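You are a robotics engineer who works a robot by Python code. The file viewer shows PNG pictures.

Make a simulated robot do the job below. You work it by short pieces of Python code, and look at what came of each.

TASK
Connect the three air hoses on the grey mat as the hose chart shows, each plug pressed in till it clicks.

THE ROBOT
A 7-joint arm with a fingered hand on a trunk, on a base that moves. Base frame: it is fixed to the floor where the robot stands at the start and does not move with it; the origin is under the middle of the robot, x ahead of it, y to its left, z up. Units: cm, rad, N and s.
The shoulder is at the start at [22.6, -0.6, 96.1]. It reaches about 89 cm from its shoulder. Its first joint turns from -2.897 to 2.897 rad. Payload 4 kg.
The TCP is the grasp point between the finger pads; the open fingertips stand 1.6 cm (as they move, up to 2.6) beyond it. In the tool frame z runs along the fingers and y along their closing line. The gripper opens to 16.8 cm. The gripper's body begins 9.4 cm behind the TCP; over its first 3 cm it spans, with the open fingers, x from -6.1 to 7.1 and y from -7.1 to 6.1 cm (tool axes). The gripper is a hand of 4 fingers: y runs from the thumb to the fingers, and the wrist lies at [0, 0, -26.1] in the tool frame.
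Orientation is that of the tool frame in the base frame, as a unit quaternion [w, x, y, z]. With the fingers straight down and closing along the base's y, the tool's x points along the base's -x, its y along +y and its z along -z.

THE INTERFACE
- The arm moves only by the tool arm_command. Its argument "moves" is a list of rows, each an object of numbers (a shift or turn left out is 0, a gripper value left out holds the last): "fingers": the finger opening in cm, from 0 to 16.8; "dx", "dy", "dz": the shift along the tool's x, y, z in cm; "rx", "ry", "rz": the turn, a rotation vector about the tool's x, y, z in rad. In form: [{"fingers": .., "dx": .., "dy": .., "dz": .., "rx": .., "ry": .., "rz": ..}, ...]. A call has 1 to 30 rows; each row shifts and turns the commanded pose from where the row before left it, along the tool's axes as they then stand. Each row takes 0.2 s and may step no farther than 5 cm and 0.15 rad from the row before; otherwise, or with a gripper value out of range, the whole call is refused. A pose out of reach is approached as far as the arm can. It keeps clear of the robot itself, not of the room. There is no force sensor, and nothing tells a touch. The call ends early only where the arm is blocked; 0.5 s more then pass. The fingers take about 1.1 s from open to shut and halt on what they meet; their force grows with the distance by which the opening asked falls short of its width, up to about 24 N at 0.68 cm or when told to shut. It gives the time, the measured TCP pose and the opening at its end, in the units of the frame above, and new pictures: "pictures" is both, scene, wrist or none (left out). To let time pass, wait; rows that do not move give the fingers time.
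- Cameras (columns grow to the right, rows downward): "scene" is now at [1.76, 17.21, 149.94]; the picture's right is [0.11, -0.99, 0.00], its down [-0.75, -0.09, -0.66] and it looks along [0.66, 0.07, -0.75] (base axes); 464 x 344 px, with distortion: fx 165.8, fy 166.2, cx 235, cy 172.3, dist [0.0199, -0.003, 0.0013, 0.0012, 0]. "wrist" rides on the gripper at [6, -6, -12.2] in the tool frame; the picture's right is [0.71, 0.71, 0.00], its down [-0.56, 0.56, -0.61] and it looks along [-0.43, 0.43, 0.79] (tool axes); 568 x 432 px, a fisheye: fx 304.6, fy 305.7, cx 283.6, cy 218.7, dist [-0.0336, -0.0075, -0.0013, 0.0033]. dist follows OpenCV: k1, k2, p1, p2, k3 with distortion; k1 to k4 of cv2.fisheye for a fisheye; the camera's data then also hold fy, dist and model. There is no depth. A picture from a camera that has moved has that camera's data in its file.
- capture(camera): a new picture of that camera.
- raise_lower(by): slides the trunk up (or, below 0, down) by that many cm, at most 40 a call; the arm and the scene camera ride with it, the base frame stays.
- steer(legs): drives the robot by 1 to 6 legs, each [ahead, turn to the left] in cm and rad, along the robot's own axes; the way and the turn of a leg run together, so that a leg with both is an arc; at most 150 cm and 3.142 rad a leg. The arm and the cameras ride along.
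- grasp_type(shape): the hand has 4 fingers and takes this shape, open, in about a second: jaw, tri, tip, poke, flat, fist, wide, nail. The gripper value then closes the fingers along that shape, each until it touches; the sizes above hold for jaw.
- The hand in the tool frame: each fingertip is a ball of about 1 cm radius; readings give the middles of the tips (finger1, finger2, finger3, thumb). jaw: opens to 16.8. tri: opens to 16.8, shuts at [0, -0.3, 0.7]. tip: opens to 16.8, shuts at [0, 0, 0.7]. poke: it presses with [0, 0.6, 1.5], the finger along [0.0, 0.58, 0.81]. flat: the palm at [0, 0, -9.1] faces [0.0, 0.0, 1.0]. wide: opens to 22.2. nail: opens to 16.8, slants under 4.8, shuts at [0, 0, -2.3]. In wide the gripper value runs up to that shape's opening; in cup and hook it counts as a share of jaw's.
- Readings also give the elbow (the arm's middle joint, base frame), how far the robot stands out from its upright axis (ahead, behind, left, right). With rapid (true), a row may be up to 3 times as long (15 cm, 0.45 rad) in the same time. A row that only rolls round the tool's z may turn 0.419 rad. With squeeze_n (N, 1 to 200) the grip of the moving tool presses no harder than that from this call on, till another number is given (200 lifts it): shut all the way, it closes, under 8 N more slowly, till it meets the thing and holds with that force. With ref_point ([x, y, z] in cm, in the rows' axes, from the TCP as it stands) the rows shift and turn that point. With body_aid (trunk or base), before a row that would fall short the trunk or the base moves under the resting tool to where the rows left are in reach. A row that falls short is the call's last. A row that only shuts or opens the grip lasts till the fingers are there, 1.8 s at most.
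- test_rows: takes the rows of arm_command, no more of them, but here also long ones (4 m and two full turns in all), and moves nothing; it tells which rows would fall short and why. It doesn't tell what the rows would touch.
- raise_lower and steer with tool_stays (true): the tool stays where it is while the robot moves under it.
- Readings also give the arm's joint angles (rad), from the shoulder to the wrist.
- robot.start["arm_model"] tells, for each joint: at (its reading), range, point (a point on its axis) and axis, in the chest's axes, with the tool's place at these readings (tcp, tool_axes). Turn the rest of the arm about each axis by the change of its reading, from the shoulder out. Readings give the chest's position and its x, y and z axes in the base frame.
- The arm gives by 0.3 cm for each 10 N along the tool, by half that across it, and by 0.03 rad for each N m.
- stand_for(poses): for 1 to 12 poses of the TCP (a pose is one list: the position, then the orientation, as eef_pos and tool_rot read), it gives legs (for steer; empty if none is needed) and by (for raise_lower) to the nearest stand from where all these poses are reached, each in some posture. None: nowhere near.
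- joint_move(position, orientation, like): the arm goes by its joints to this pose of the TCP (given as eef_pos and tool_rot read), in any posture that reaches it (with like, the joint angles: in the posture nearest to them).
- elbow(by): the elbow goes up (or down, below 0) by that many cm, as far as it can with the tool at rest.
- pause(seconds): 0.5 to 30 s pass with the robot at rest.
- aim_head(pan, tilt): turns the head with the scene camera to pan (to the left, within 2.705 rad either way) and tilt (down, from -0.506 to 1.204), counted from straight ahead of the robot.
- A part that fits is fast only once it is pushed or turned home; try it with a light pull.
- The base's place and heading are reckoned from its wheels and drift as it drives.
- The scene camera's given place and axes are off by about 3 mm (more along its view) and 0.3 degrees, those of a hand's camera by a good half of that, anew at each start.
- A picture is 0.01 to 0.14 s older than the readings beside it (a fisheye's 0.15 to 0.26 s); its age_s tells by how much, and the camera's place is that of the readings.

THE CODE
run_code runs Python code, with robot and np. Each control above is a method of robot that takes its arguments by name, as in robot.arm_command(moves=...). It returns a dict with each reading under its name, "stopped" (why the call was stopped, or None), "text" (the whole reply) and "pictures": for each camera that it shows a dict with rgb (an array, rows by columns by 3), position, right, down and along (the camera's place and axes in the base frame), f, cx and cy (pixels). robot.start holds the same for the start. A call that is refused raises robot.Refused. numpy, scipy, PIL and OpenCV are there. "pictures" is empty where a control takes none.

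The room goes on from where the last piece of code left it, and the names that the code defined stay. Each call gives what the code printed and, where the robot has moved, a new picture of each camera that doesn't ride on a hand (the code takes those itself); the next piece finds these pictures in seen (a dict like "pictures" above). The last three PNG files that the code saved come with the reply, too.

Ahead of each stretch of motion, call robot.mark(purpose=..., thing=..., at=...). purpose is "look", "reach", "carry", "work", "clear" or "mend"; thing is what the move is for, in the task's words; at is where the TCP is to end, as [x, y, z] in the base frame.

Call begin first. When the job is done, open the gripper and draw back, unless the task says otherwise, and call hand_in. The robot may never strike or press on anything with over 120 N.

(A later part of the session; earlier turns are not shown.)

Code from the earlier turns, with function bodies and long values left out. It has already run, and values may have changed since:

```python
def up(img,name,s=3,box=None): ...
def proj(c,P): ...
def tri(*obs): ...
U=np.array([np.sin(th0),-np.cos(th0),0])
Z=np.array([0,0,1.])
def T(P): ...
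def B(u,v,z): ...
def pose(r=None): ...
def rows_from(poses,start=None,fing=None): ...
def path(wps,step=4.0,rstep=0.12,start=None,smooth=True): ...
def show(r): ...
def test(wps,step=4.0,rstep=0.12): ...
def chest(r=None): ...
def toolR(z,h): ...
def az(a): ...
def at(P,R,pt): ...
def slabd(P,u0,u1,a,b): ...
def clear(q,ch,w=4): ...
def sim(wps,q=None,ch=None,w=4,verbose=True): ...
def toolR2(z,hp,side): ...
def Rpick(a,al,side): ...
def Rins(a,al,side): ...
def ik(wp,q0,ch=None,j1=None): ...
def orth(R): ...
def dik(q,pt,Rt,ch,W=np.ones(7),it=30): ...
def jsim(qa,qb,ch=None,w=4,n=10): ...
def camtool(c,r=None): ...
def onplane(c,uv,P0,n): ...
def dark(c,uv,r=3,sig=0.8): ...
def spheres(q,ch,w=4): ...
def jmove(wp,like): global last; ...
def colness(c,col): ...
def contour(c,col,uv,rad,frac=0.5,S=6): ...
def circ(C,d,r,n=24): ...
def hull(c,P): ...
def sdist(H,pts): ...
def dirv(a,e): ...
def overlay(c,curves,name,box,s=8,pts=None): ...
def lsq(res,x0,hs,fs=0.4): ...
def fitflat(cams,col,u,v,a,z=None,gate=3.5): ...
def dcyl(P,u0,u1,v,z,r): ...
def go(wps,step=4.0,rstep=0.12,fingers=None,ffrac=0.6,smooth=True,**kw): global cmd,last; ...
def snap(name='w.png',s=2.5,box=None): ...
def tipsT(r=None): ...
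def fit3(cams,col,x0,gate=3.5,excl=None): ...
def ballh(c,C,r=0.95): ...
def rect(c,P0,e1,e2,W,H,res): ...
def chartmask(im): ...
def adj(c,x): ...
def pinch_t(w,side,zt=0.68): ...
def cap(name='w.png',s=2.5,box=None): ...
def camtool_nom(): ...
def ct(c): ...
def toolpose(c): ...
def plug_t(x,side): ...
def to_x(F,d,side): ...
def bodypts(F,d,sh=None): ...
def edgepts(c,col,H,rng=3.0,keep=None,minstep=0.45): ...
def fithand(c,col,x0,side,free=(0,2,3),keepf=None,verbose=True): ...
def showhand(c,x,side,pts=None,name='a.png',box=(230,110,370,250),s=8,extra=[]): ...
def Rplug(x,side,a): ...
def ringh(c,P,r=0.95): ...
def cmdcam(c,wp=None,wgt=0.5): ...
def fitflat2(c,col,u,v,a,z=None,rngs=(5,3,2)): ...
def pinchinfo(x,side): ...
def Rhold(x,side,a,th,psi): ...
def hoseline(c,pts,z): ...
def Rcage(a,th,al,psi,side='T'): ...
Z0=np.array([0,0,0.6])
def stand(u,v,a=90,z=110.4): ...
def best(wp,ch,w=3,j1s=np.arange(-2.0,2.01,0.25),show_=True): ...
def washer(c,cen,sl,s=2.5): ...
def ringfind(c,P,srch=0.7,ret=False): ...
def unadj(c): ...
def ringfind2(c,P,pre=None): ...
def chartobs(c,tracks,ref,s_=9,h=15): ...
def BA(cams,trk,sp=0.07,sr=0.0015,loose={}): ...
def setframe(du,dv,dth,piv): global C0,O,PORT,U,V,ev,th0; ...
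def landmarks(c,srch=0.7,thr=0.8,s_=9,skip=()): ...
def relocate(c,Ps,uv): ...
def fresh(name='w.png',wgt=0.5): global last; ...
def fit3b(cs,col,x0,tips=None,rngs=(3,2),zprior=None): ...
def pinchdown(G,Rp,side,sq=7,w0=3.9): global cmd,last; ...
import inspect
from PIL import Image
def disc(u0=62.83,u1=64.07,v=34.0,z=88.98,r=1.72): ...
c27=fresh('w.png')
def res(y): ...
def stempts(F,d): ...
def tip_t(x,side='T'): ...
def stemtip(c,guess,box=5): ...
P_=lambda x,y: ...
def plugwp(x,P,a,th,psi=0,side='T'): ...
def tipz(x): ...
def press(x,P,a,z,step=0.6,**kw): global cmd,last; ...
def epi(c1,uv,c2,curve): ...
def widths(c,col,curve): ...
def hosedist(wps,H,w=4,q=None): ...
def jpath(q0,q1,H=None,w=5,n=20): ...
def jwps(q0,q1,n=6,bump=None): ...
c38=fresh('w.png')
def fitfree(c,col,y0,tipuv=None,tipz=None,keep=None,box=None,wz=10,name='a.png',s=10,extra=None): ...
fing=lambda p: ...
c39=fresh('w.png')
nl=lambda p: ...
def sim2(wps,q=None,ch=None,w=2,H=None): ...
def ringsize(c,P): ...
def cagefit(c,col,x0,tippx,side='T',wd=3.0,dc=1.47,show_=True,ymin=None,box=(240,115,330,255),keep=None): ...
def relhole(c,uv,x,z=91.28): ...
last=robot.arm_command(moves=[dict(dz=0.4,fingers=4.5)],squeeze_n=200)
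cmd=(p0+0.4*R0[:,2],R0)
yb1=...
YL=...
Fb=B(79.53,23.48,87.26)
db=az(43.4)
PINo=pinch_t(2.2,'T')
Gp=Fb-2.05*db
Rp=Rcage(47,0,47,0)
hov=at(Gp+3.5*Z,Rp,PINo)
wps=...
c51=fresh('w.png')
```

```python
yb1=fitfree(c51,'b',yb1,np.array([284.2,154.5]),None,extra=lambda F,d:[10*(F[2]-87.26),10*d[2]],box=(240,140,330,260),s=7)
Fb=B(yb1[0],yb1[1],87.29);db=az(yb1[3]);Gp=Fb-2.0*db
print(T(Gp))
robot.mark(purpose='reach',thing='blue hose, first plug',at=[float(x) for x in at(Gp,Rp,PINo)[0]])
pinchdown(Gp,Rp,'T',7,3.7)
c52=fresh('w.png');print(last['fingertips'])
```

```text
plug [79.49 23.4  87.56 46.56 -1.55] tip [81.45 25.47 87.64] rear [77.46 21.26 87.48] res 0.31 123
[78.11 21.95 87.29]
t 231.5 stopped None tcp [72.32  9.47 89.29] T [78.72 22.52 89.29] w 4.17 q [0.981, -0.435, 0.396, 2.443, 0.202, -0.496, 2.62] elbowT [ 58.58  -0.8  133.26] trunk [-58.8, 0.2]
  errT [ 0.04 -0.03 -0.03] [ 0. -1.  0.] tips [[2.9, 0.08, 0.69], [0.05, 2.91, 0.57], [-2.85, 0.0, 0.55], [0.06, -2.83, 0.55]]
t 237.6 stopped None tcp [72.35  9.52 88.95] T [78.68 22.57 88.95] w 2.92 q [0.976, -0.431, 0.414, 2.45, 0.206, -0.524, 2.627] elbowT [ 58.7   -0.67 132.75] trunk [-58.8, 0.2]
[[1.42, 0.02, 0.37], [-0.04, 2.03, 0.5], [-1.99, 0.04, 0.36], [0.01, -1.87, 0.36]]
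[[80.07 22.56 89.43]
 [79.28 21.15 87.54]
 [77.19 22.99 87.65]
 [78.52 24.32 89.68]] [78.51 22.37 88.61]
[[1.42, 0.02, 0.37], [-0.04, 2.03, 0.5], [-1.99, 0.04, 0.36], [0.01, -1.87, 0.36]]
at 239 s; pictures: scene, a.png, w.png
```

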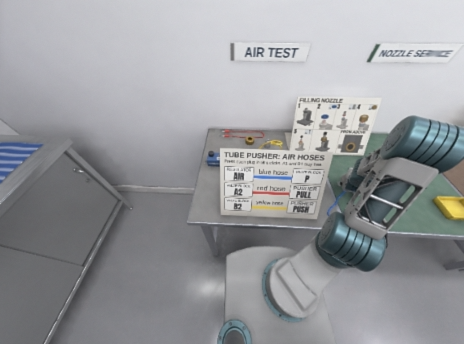

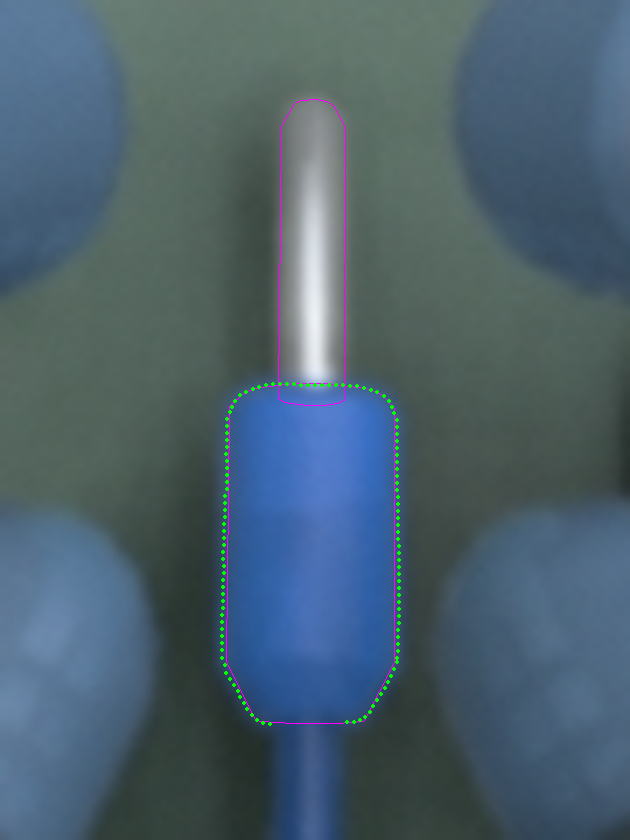

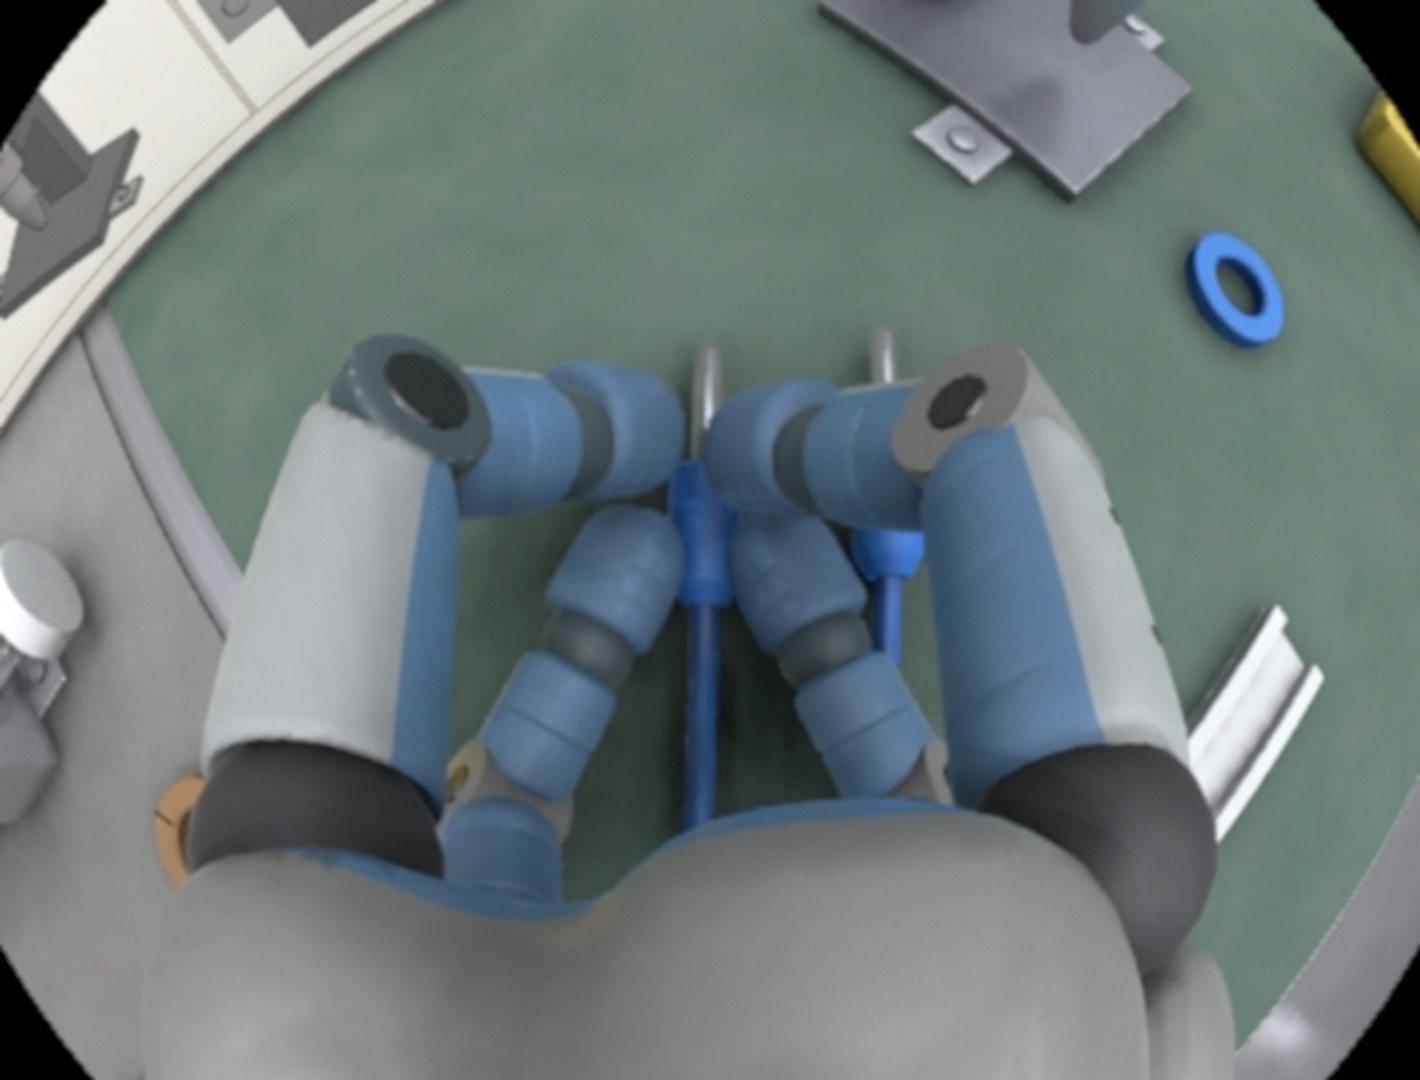

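```python
W=Image.new('RGB',(1440,1120))
for i,c_ in enumerate((c27,c52)):W.paste(Image.fromarray(c_['rgb']).crop((240,125,330,265)).resize((720,1120),Image.LANCZOS),(i*720,0))
W.save('a.png')
P,e=tri((c51,np.array([284.2,154.0])),(c39,np.array([455+303/10-.5,110+137/10-.5])));print('tip by two views',T(P),e)
P,e=tri((c52,np.array([353.0,131.0])),(c39,np.array([455+612/10-.5,110+175/10-.5])));print('tip 2',T(P),e)
P,e=tri((c52,np.array([494.0,116.0])),(c38,np.array([536,234.5])));print('blue ring',T(P),e)
```

```text
tip by two views [81.59 25.63 87.19] [array([-0. ,  0.1]), array([ 0. , -0.1])]
tip 2 [85.05 23.04 87.12] [array([ 0.5, -0.8]), array([-0.4,  0.3])]
blue ring [96.14 16.69 86.65] [array([ 1.7, -0.9]), array([-1.1, -0.1])]
at 239 s; pictures: a.png
```

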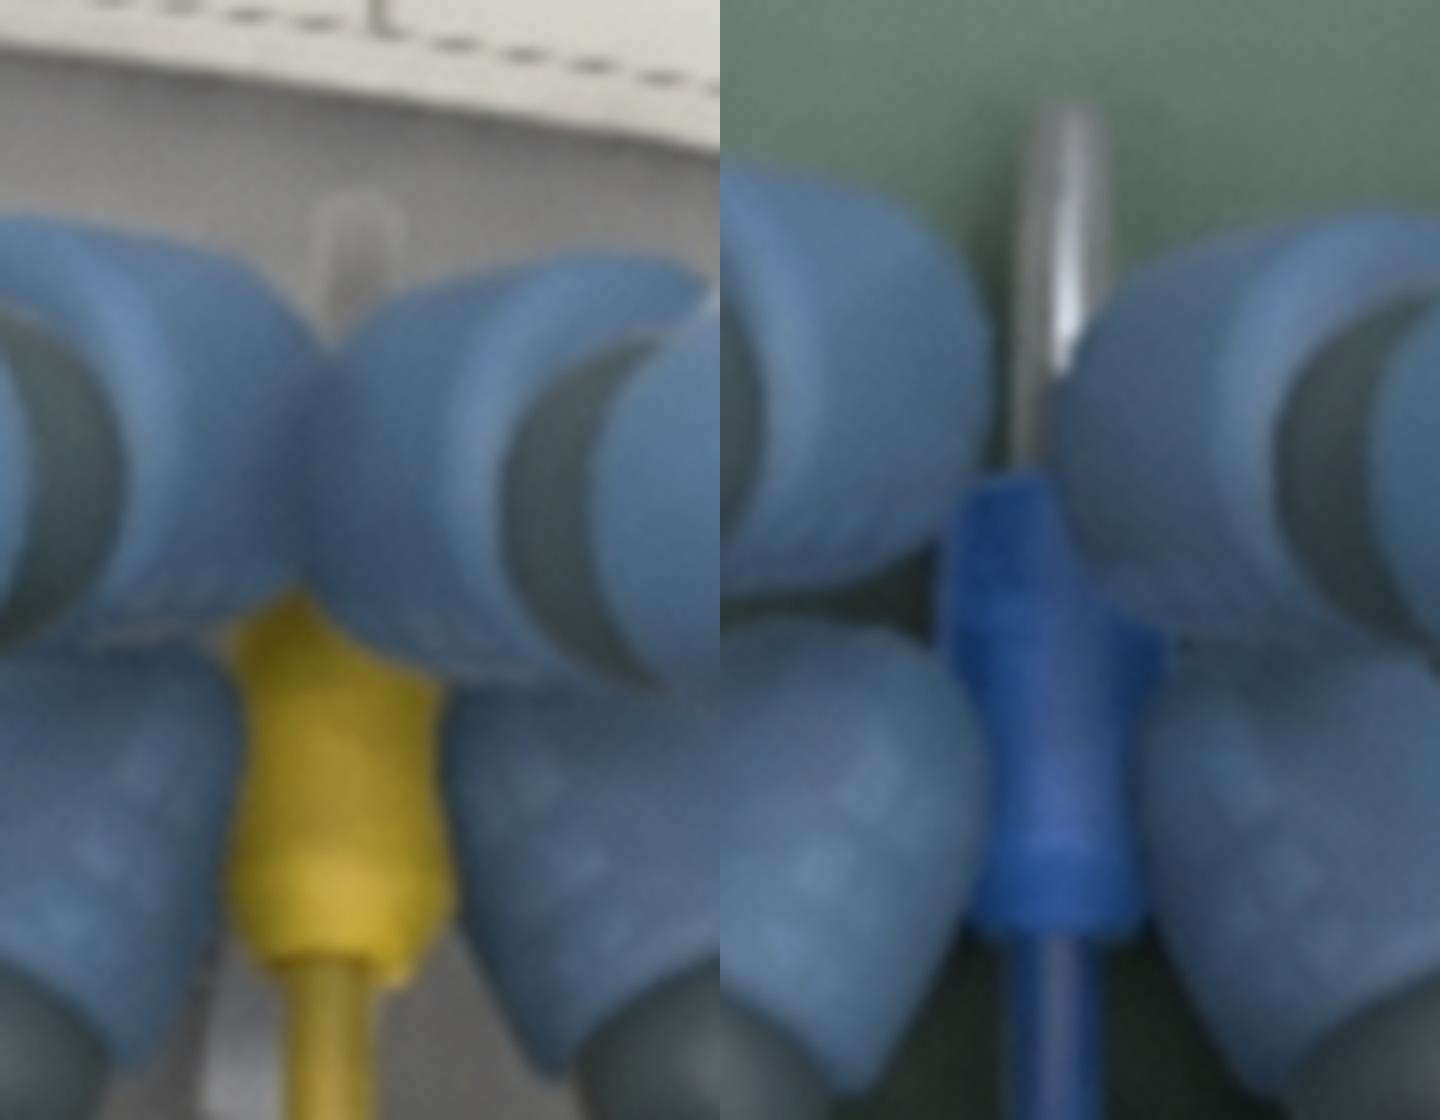

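```python
robot.mark(purpose='mend',thing='blue hose, first plug',at=[float(x) for x in cmd[0]])
wp=(cmd[0]+0.22*Z,cmd[1])
rows=rows_from([wp],start=cmd,fing=[3.35])+[dict()]
last=robot.arm_command(moves=rows,squeeze_n=8);cmd=wp;print(T(pose()[0])-T(cmd[0]),last['fingertips'])
last=robot.arm_command(moves=[dict(fingers=1.0)]);print(T(pose()[0])-T(cmd[0]),last['fingertips'],last['time_s'])
c53=fresh('w.png');print(T(pose()[0]),tipsT())
W=Image.new('RGB',(1440,1120))
for i,c_ in enumerate((c52,c53)):W.paste(Image.fromarray(c_['rgb']).crop((240,125,330,265)).resize((720,1120),Image.LANCZOS),(i*720,0))
W.save('a.png')
```

```text
[0.12 0.17 0.16] [[2.46, 0.01, 0.66], [0.04, 2.27, 0.62], [-2.5, 0.05, 0.59], [0.03, -2.63, 0.68]]
[-0.08  0.07 -0.08] [[1.19, 0.0, 0.23], [0.02, 2.0, 0.49], [-2.09, -0.04, 0.53], [-0.08, -1.54, 0.29]] 244.8
[78.43 22.45 88.75] [[79.55 22.42 89.21]
 [79.06 21.03 87.4 ]
 [76.92 23.03 87.32]
 [78.21 23.9  89.3 ]]
at 246 s; pictures: scene, w.png, a.png
```

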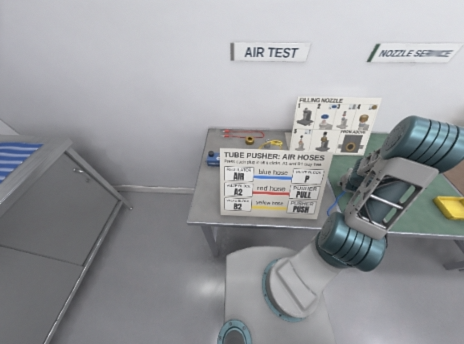

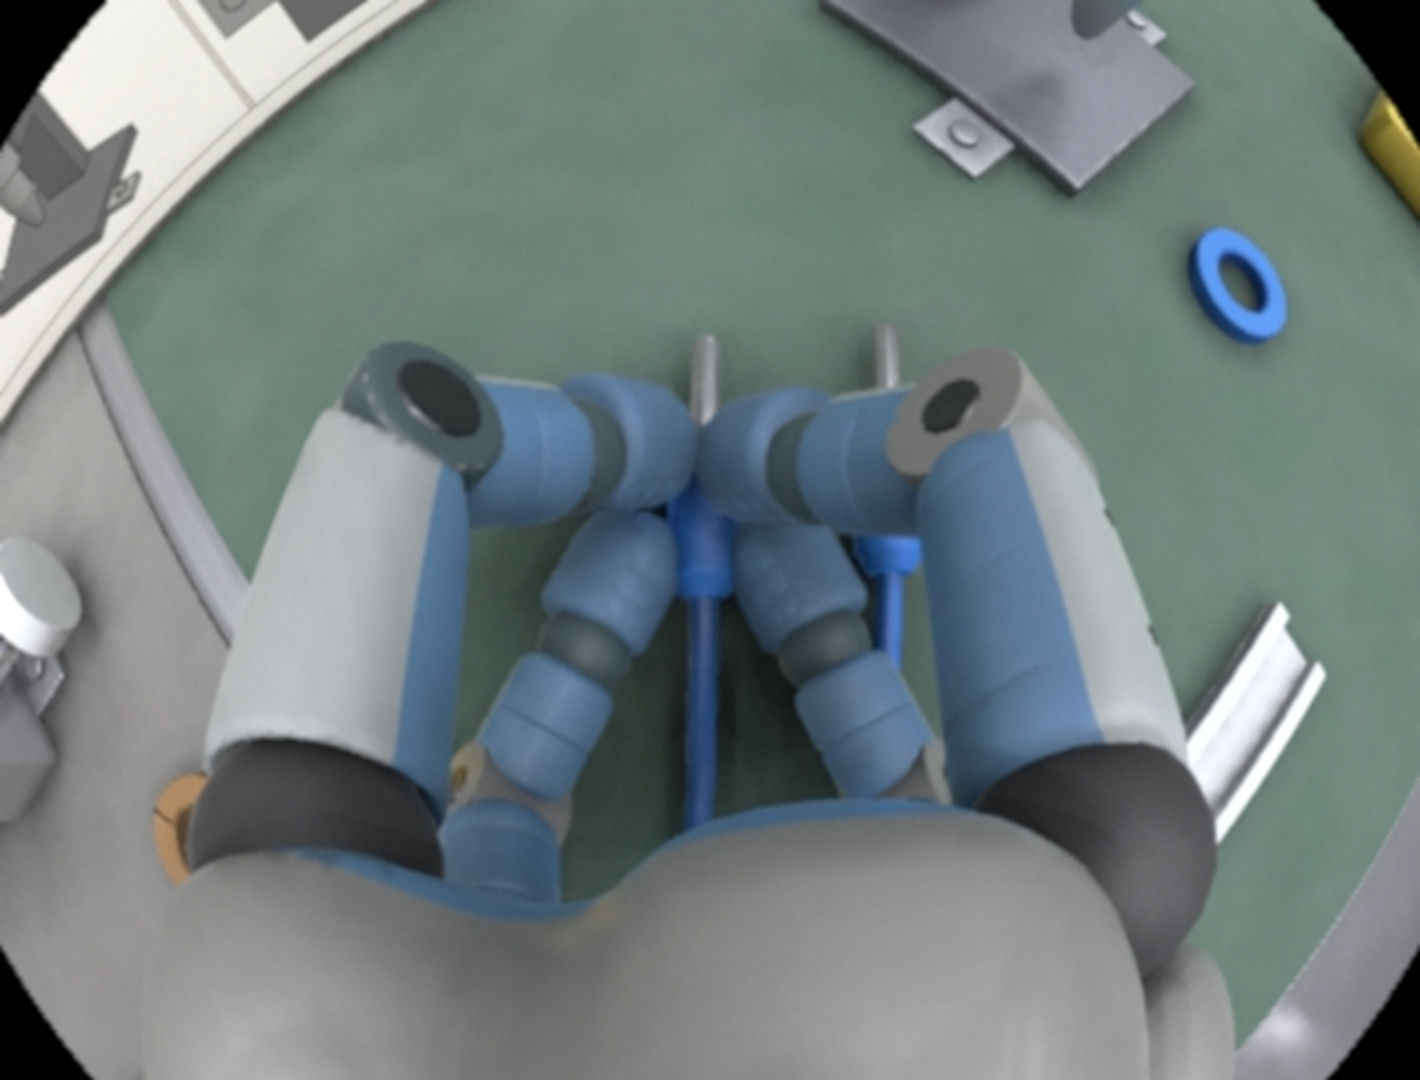

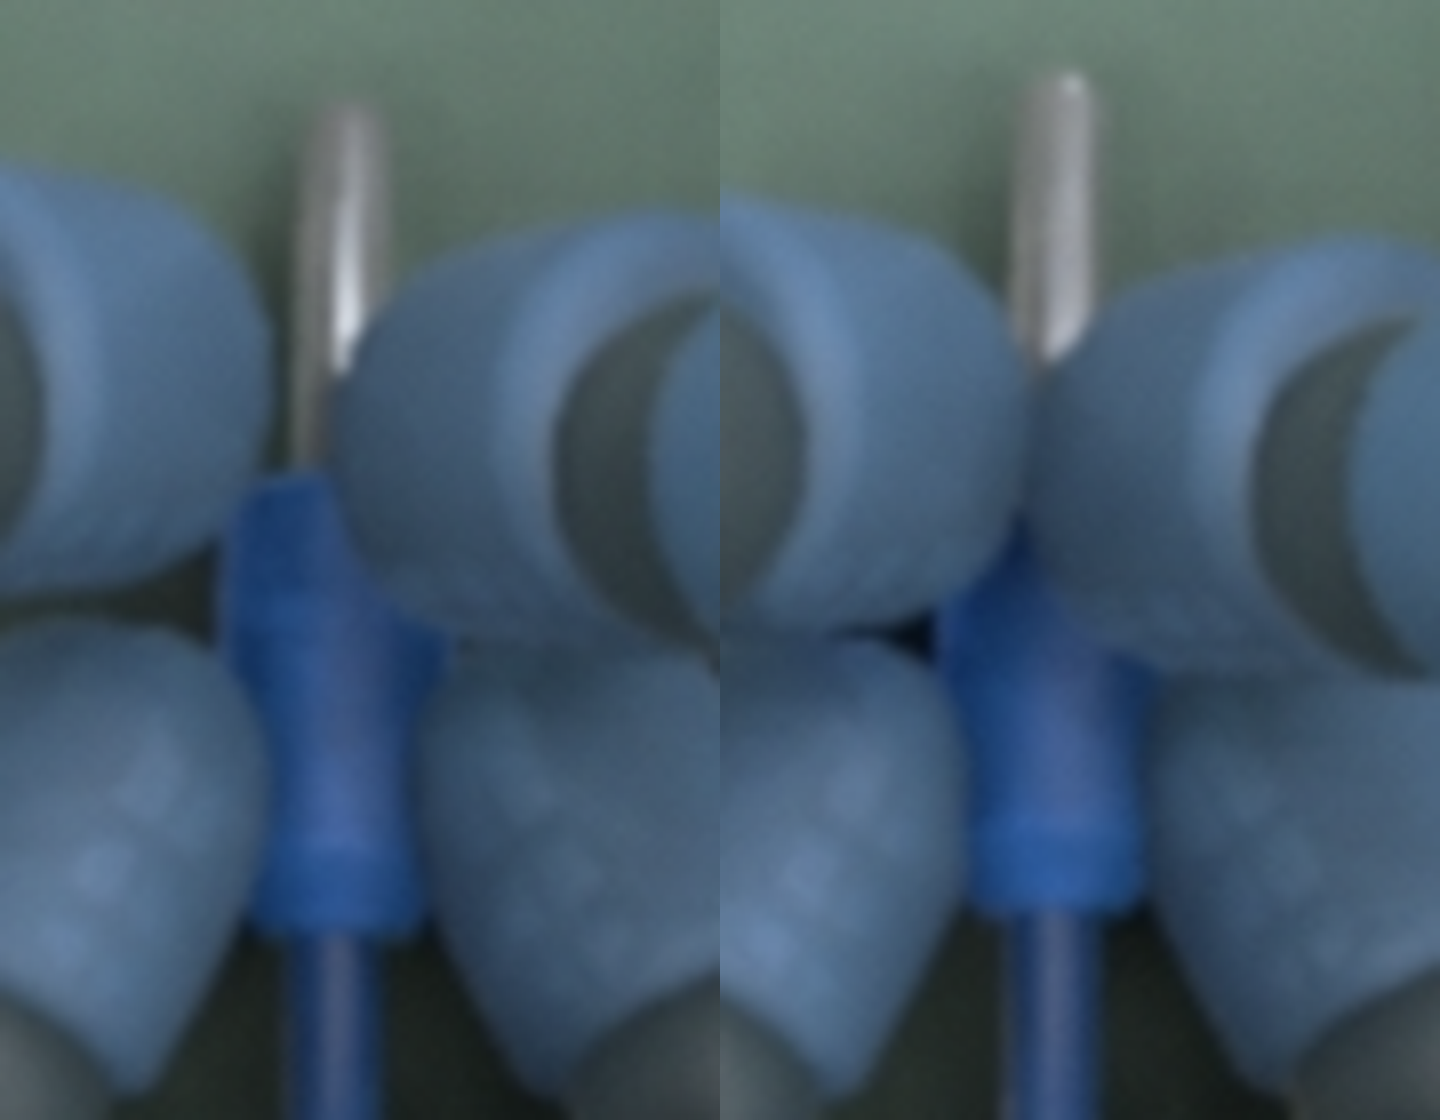

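```python
PIN=np.array([-1.04,1.04,0.58])
P0=T(cmd[0]+cmd[1]@PIN);print(P0)
Rd=Rcage(100,-8,47,0)
wps=[at(B(P0[0]-1.5,P0[1]+1.0,90.6),Rcage(53,-2,47,0),PIN),at(B(69.5,30.5,93.0),Rcage(82,-6,47,0),PIN),at(B(63.7,33.5,93.0),Rd,PIN),at(B(63.5,33.55,91.5),Rd,PIN)]
robot.mark(purpose='carry',thing='blue hose, first plug',at=[float(x) for x in wps[-1][0]])
ps_=path(wps[:3],3.0,0.11,start=cmd)[:-1]+path(wps[3:],0.8,0.1,start=wps[2])
rows=rows_from(ps_,start=cmd);print(len(rows),max(np.linalg.norm([r['rx'],r['ry'],r['rz']]) for r in rows))
last=robot.arm_command(moves=rows);cmd=wps[-1];show(last)
c54=fresh('w.png');print(T(pose()[0])-T(cmd[0]),last['fingertips'])
D=disc(62.78,64.02,33.95)
overlay(c54,[proj(c54,D[:48]),proj(c54,D[48:])],'a.png',(230,120,340,290),7)
```

```text
[78.11 21.95 87.36]
11 0.10717804644360165
t 248.5 stopped None tcp [77.2  27.8  93.07] T [63.59 33.97 93.07] w 2.74 q [1.307, -0.749, 0.557, 2.105, -0.578, -0.297, 1.717] elbowT [ 62.9   -2.75 130.76] trunk [-58.8, 0.2]
[0.17 0.06 0.02] [[1.19, 0.0, 0.23], [0.02, 2.0, 0.49], [-2.09, -0.04, 0.53], [-0.08, -1.54, 0.29]]
at 249 s; pictures: scene, w.png, a.png
```

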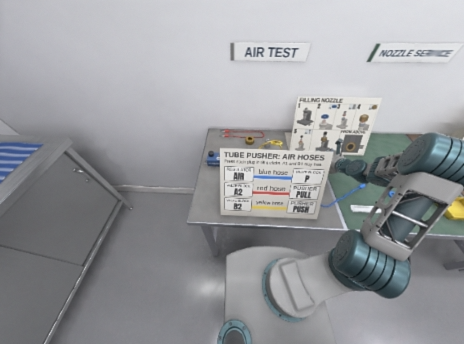

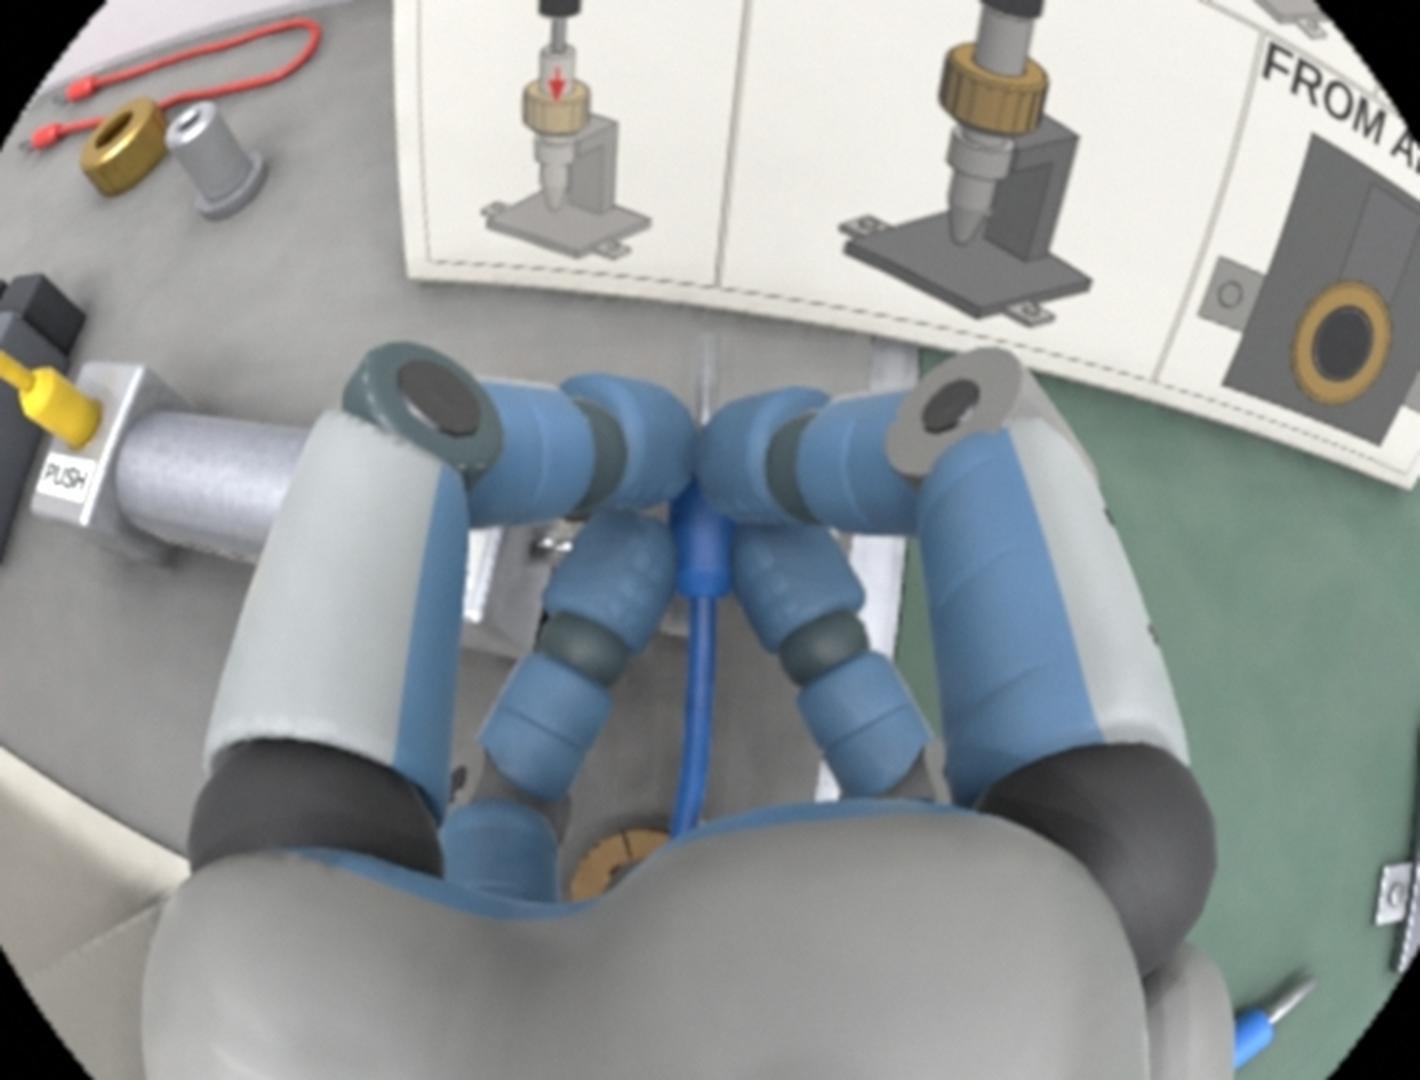

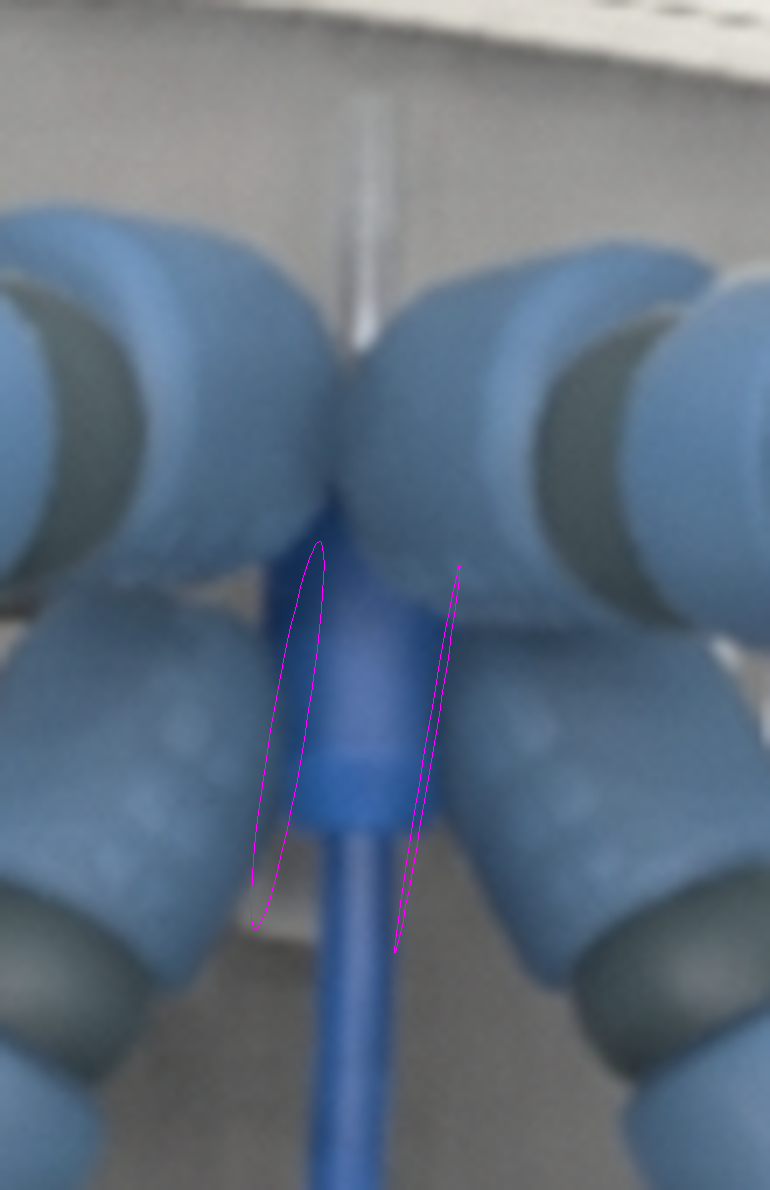

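```python
w1=at(B(63.33,34.0,91.45),Rd,PIN)
w2=at(B(63.33,34.35,92.0),Rcage(98,-8,55,0),Z0)
robot.mark(purpose='work',thing='blue hose, first plug (seat it in the fingers)',at=[float(x) for x in w2[0]])
ps_=[w1,w1]+path([w2],0.5,0.06,start=w1)
rows=rows_from(ps_,start=cmd,fing=[None,2.7]+[2.7]*(len(ps_)-2))
last=robot.arm_command(moves=rows);cmd=w2;show(last)
c55=fresh('w.png');print(T(pose()[0])-T(cmd[0]),last['fingertips'],tipsT())
up(c55['rgb'],'b.png',8,(230,115,340,265))
```

```text
t 251.2 stopped None tcp [77.1  27.9  92.24] T [63.46 33.91 92.24] w 2.52 q [1.367, -0.787, 0.682, 2.133, -0.71, -0.532, 1.588] elbowT [ 64.64  -1.99 128.48] trunk [-58.8, 0.2]
[ 0.07  0.09 -0.02] [[2.33, -0.06, 0.65], [-0.05, 2.22, 0.71], [-2.27, 0.01, 0.7], [0.0, -2.16, 0.67]] [[64.88 35.47 93.46]
 [65.01 34.02 90.5 ]
 [61.91 33.57 90.5 ]
 [61.78 34.97 93.31]]
at 252 s; pictures: scene, w.png, b.png
```

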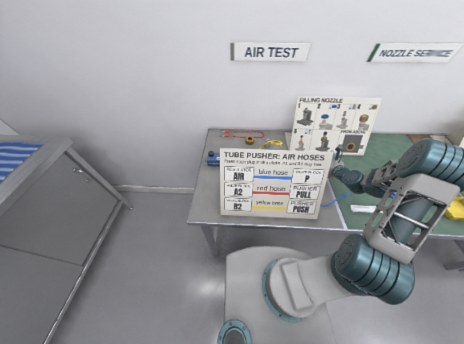

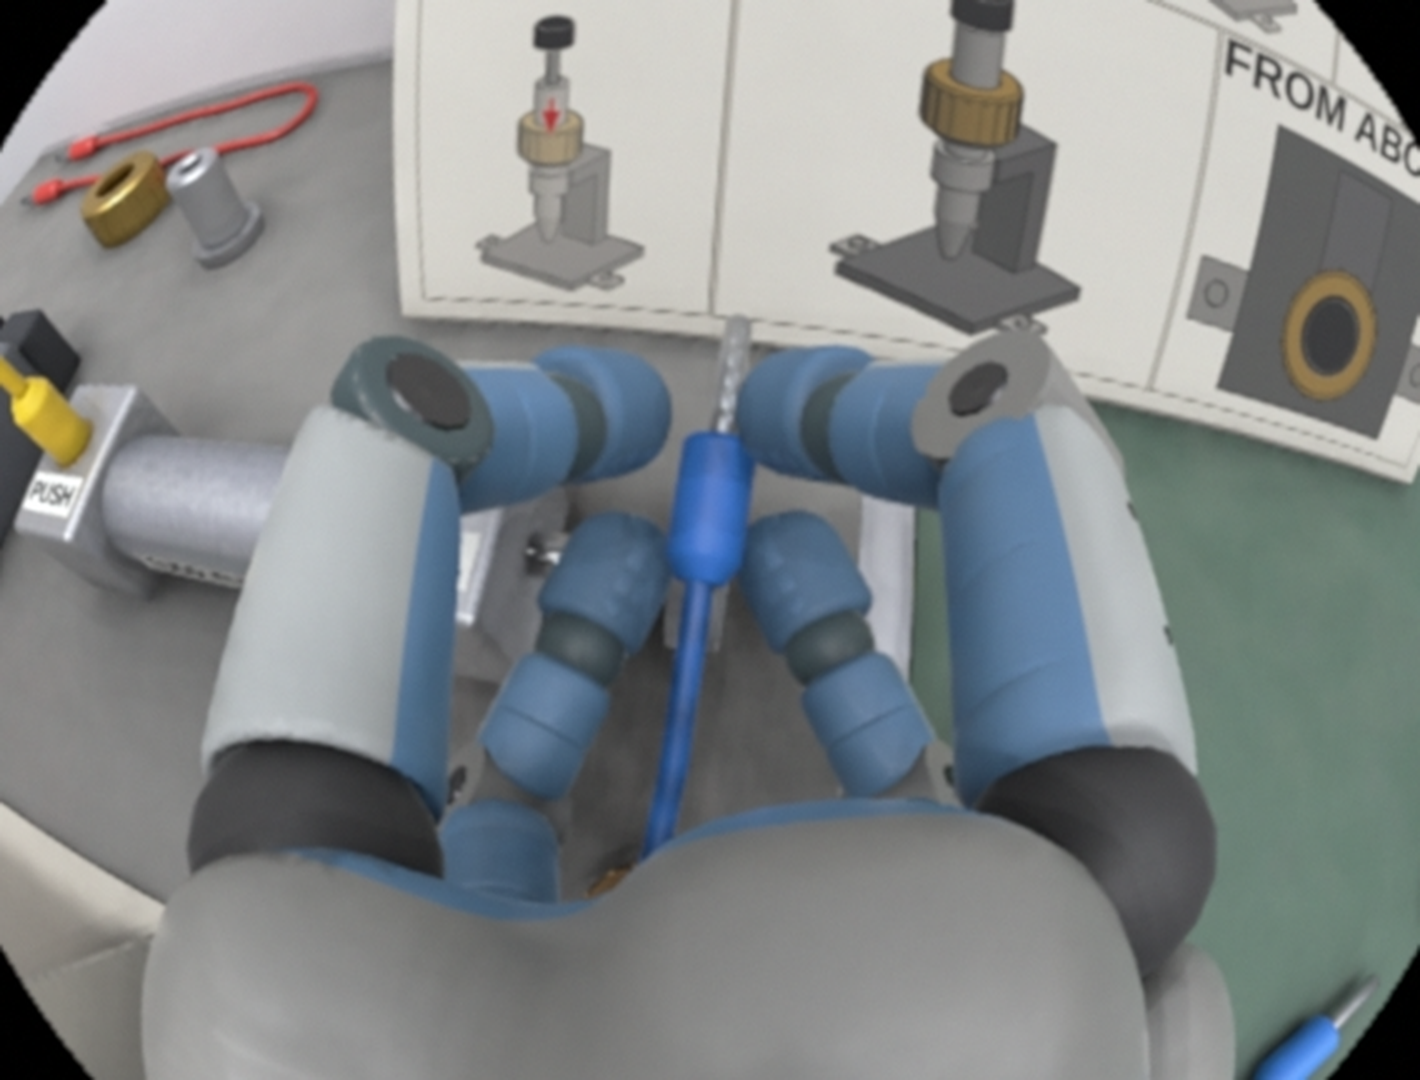

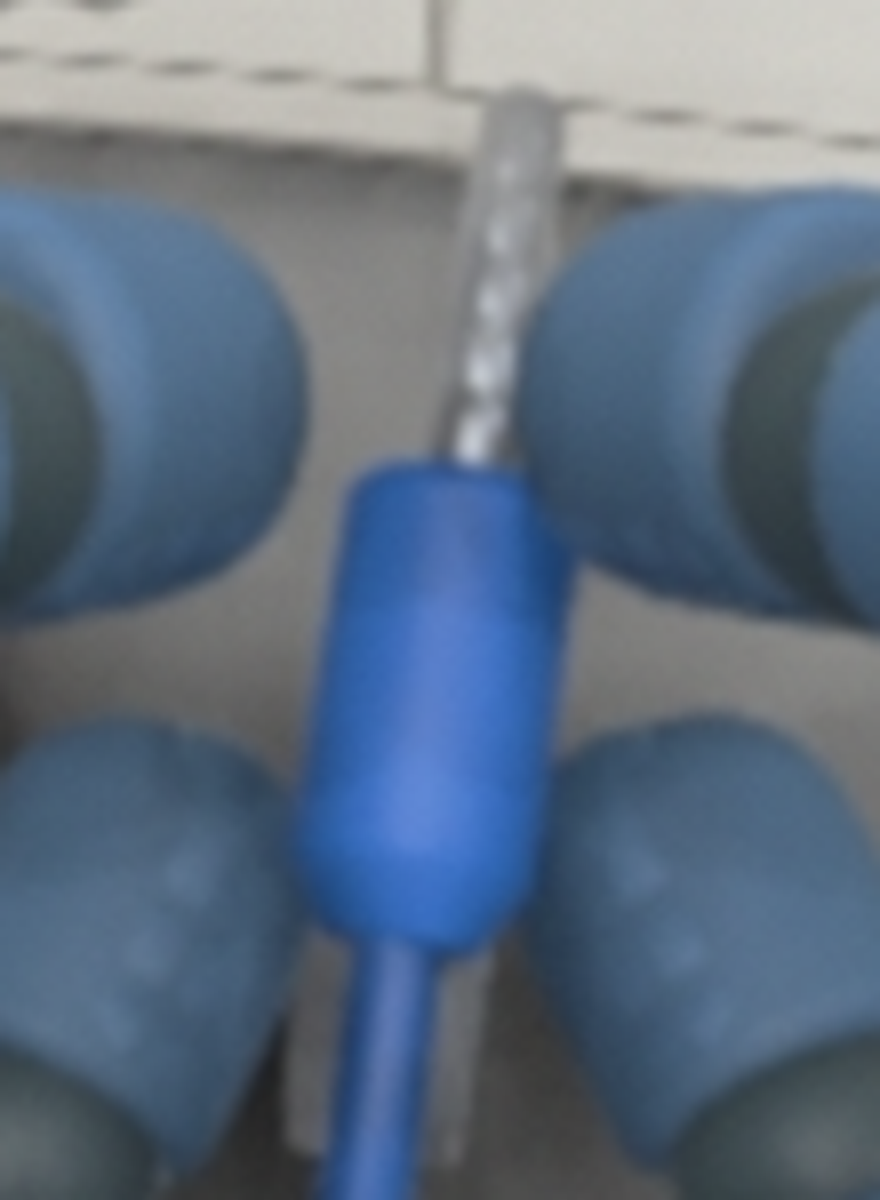

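```python
def ondisc(F,d):
    C=B(63.4,33.95,88.98);n=np.cross(d,U);n/=np.linalg.norm(n);return [10*(abs((F-C)@n)-2.48)]
yb=fitfree(c55,'b',[63.6,35.8,91.9,90,-12],np.array([295.0,126.3]),None,keep=lambda p:(p[1]<208 and not(p[0]>293 and p[1]<188)) or p[1]>229,extra=ondisc,box=(240,115,330,250),s=8)
p,R=pose();G=p+R@Z0;F,d=B(*yb[:3]),dirv(yb[3],-yb[4]);print(T(G),'ring behind front',(F-G)@d,'off',T(F-d*((F-G)@d))-T(G))
tp=np.array([p+R@np.array(t) for t in last['fingertips']]);print(np.linalg.norm(np.cross(tp-F,d),axis=1),(F-tp)@d)
```

```text
plug [ 63.57  35.59  92.13  89.35 -18.44] tip [63.6  38.3  93.03] rear [63.54 32.79 91.2 ] res 0.09 90
[63.4  34.43 91.98] ring behind front 1.1495178363545444 off [ 0.15  0.07 -0.21]
[1.84 1.8  1.87 2.21] [-0.31  1.99  2.45  0.24]
at 252 s; pictures: a.png
```

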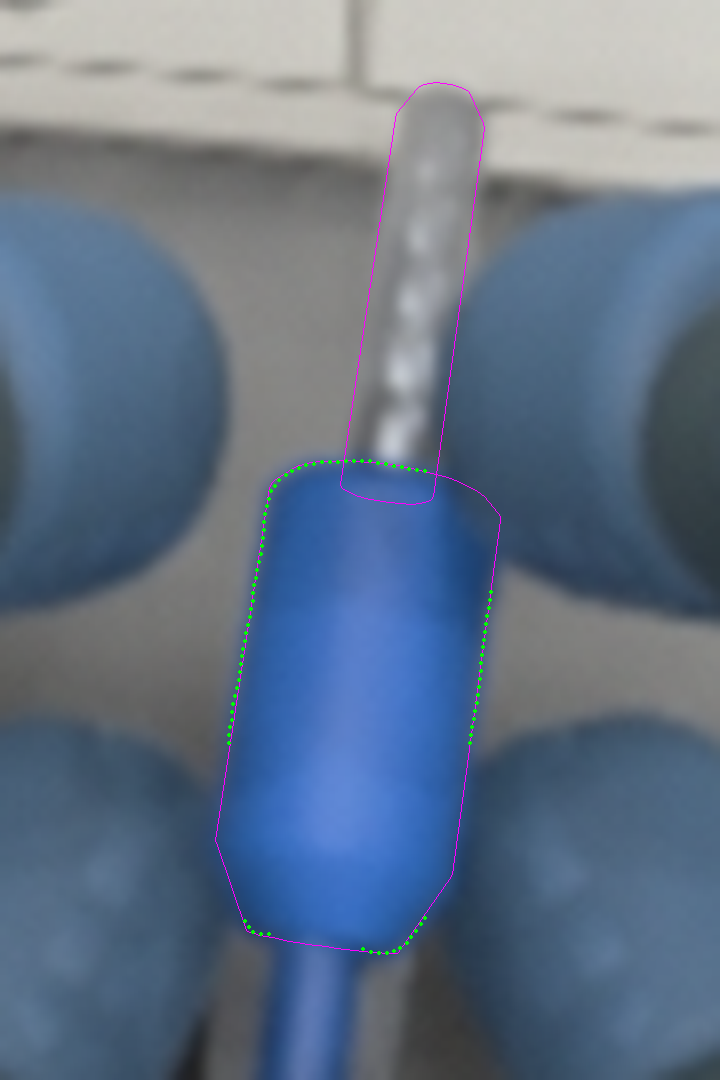

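```python
w3=at(B(63.42,34.12,91.92),Rcage(96,-17,56,0),Z0)
q=sim2([w3],w=2.6)
ok=min(x[0] for x in clear(q,chest(),2.6) if x[2] not in ('dist',))>0.8
print(ok)
if ok:
    robot.mark(purpose='reach',thing='blue hose, first plug',at=[float(x) for x in w3[0]])
    go([w3],step=0.5,rstep=0.06)
    c56=fresh('w.png');print(last['fingertips'],tipsT())
    up(c56['rgb'],'b.png',8,(230,115,340,265))
```

```text
[63.5 33.5 92.1] q [ 1.49 -0.9   0.88  2.08 -0.95 -0.76  1.37] err 0.00 marg 0.44 sv 8.1 dq 0.08 [(0.4, 'pusher', 'dist'), (1.4, 'washer', 'prox'), (1.6, 'table', 'prox')]
True
t 252.7 stopped None tcp [76.79 27.75 92.13] T [63.48 33.57 92.13] w 2.51 q [1.484, -0.888, 0.88, 2.082, -0.944, -0.759, 1.37] elbowT [ 67.01  -1.1  124.27] trunk [-58.8, 0.2]
  errT [0.   0.02 0.03] [-0.  1.  2.] tips [[2.33, -0.06, 0.65], [-0.05, 2.22, 0.71], [-2.27, 0.01, 0.7], [-0.01, -2.26, 0.69]]
[[2.33, -0.06, 0.65], [-0.05, 2.22, 0.71], [-2.27, 0.01, 0.7], [-0.01, -2.26, 0.69]] [[64.94 34.87 93.57]
 [64.97 33.96 90.4 ]
 [61.86 33.61 90.39]
 [61.75 34.53 93.46]]
at 253 s; pictures: scene, w.png, b.png
```

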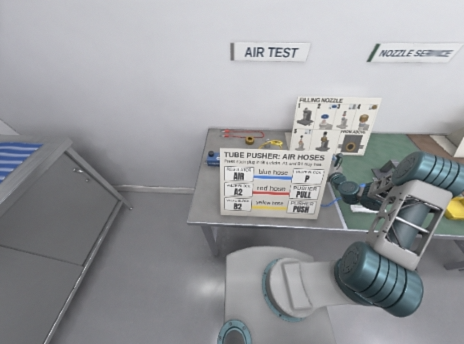

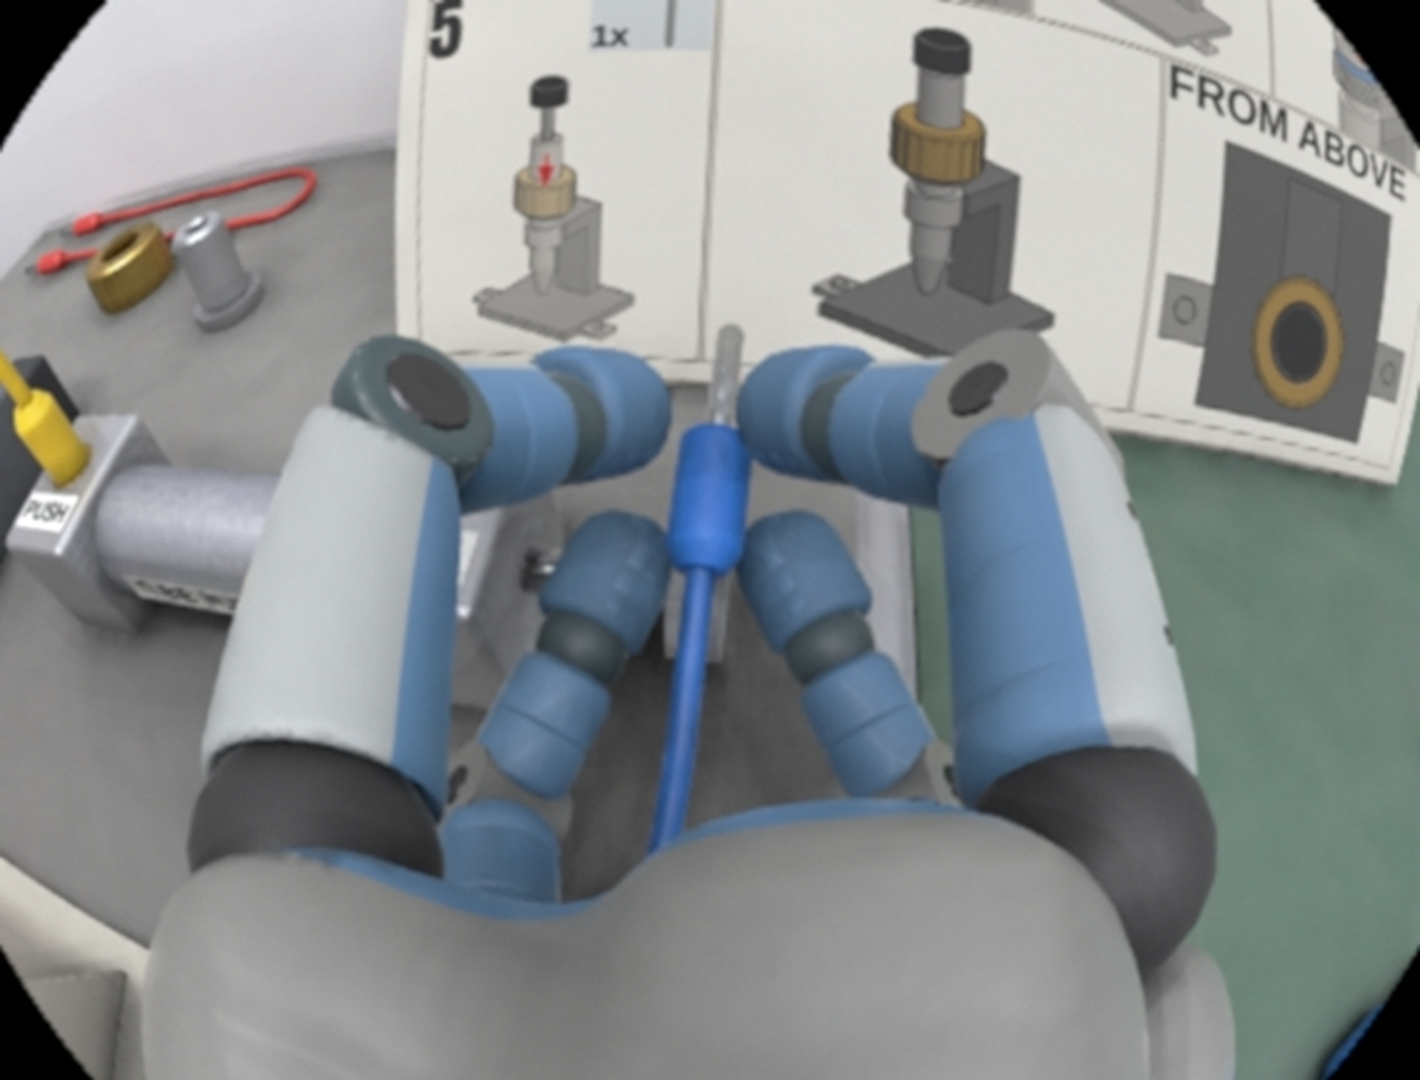

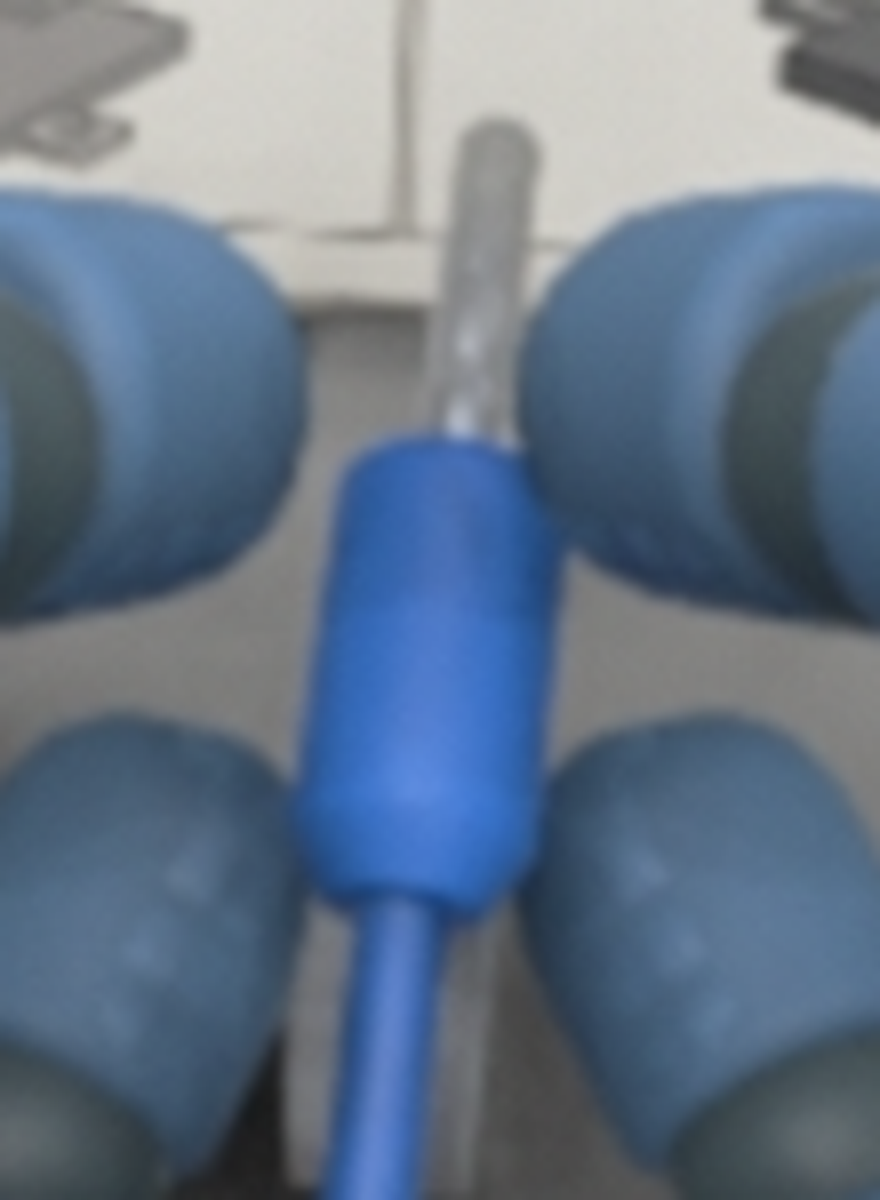

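```python
wp1=(cmd[0]+0.25*Z,cmd[1]);wp2=at(B(64.2,33.3,96.5),Rcage(96,-10,56,0),Z0)
robot.mark(purpose='carry',thing='blue hose, first plug',at=[float(x) for x in wp2[0]])
rows=rows_from([wp1],start=cmd,fing=[2.1])+[dict(fingers=0.0)]
last=robot.arm_command(moves=rows,squeeze_n=10);cmd=wp1;print(last['fingertips'],last['gripper_width'])
go([(cmd[0]+1.5*Z,cmd[1]),wp2],step=1.3,rstep=0.06,squeeze_n=18)
c57=fresh('w.png')
print(last['fingertips'],last['gripper_width'])
up(c57['rgb'],'b.png',8,(230,115,340,265))
```

```text
[[1.38, 0.03, 0.24], [-0.02, 1.46, 0.43], [-1.6, -0.04, 0.41], [-0.03, -1.57, 0.38]] 2.26
t 255.8 stopped None tcp [76.35 26.65 96.71] T [64.33 32.75 96.71] w 2.26 q [1.381, -0.764, 0.545, 2.222, -0.737, -0.534, 1.606] elbowT [ 64.03  -4.8  131.17] trunk [-58.8, 0.2]
  errT [ 0.08 -0.01 -0.03] [1. 3. 0.] tips [[1.38, 0.03, 0.24], [-0.05, 1.41, 0.38], [-1.58, -0.03, 0.46], [0.0, -1.5, 0.4]]
[[1.38, 0.03, 0.24], [-0.05, 1.41, 0.38], [-1.58, -0.03, 0.46], [0.0, -1.5, 0.4]] 2.25
at 256 s; pictures: scene, w.png, b.png
```

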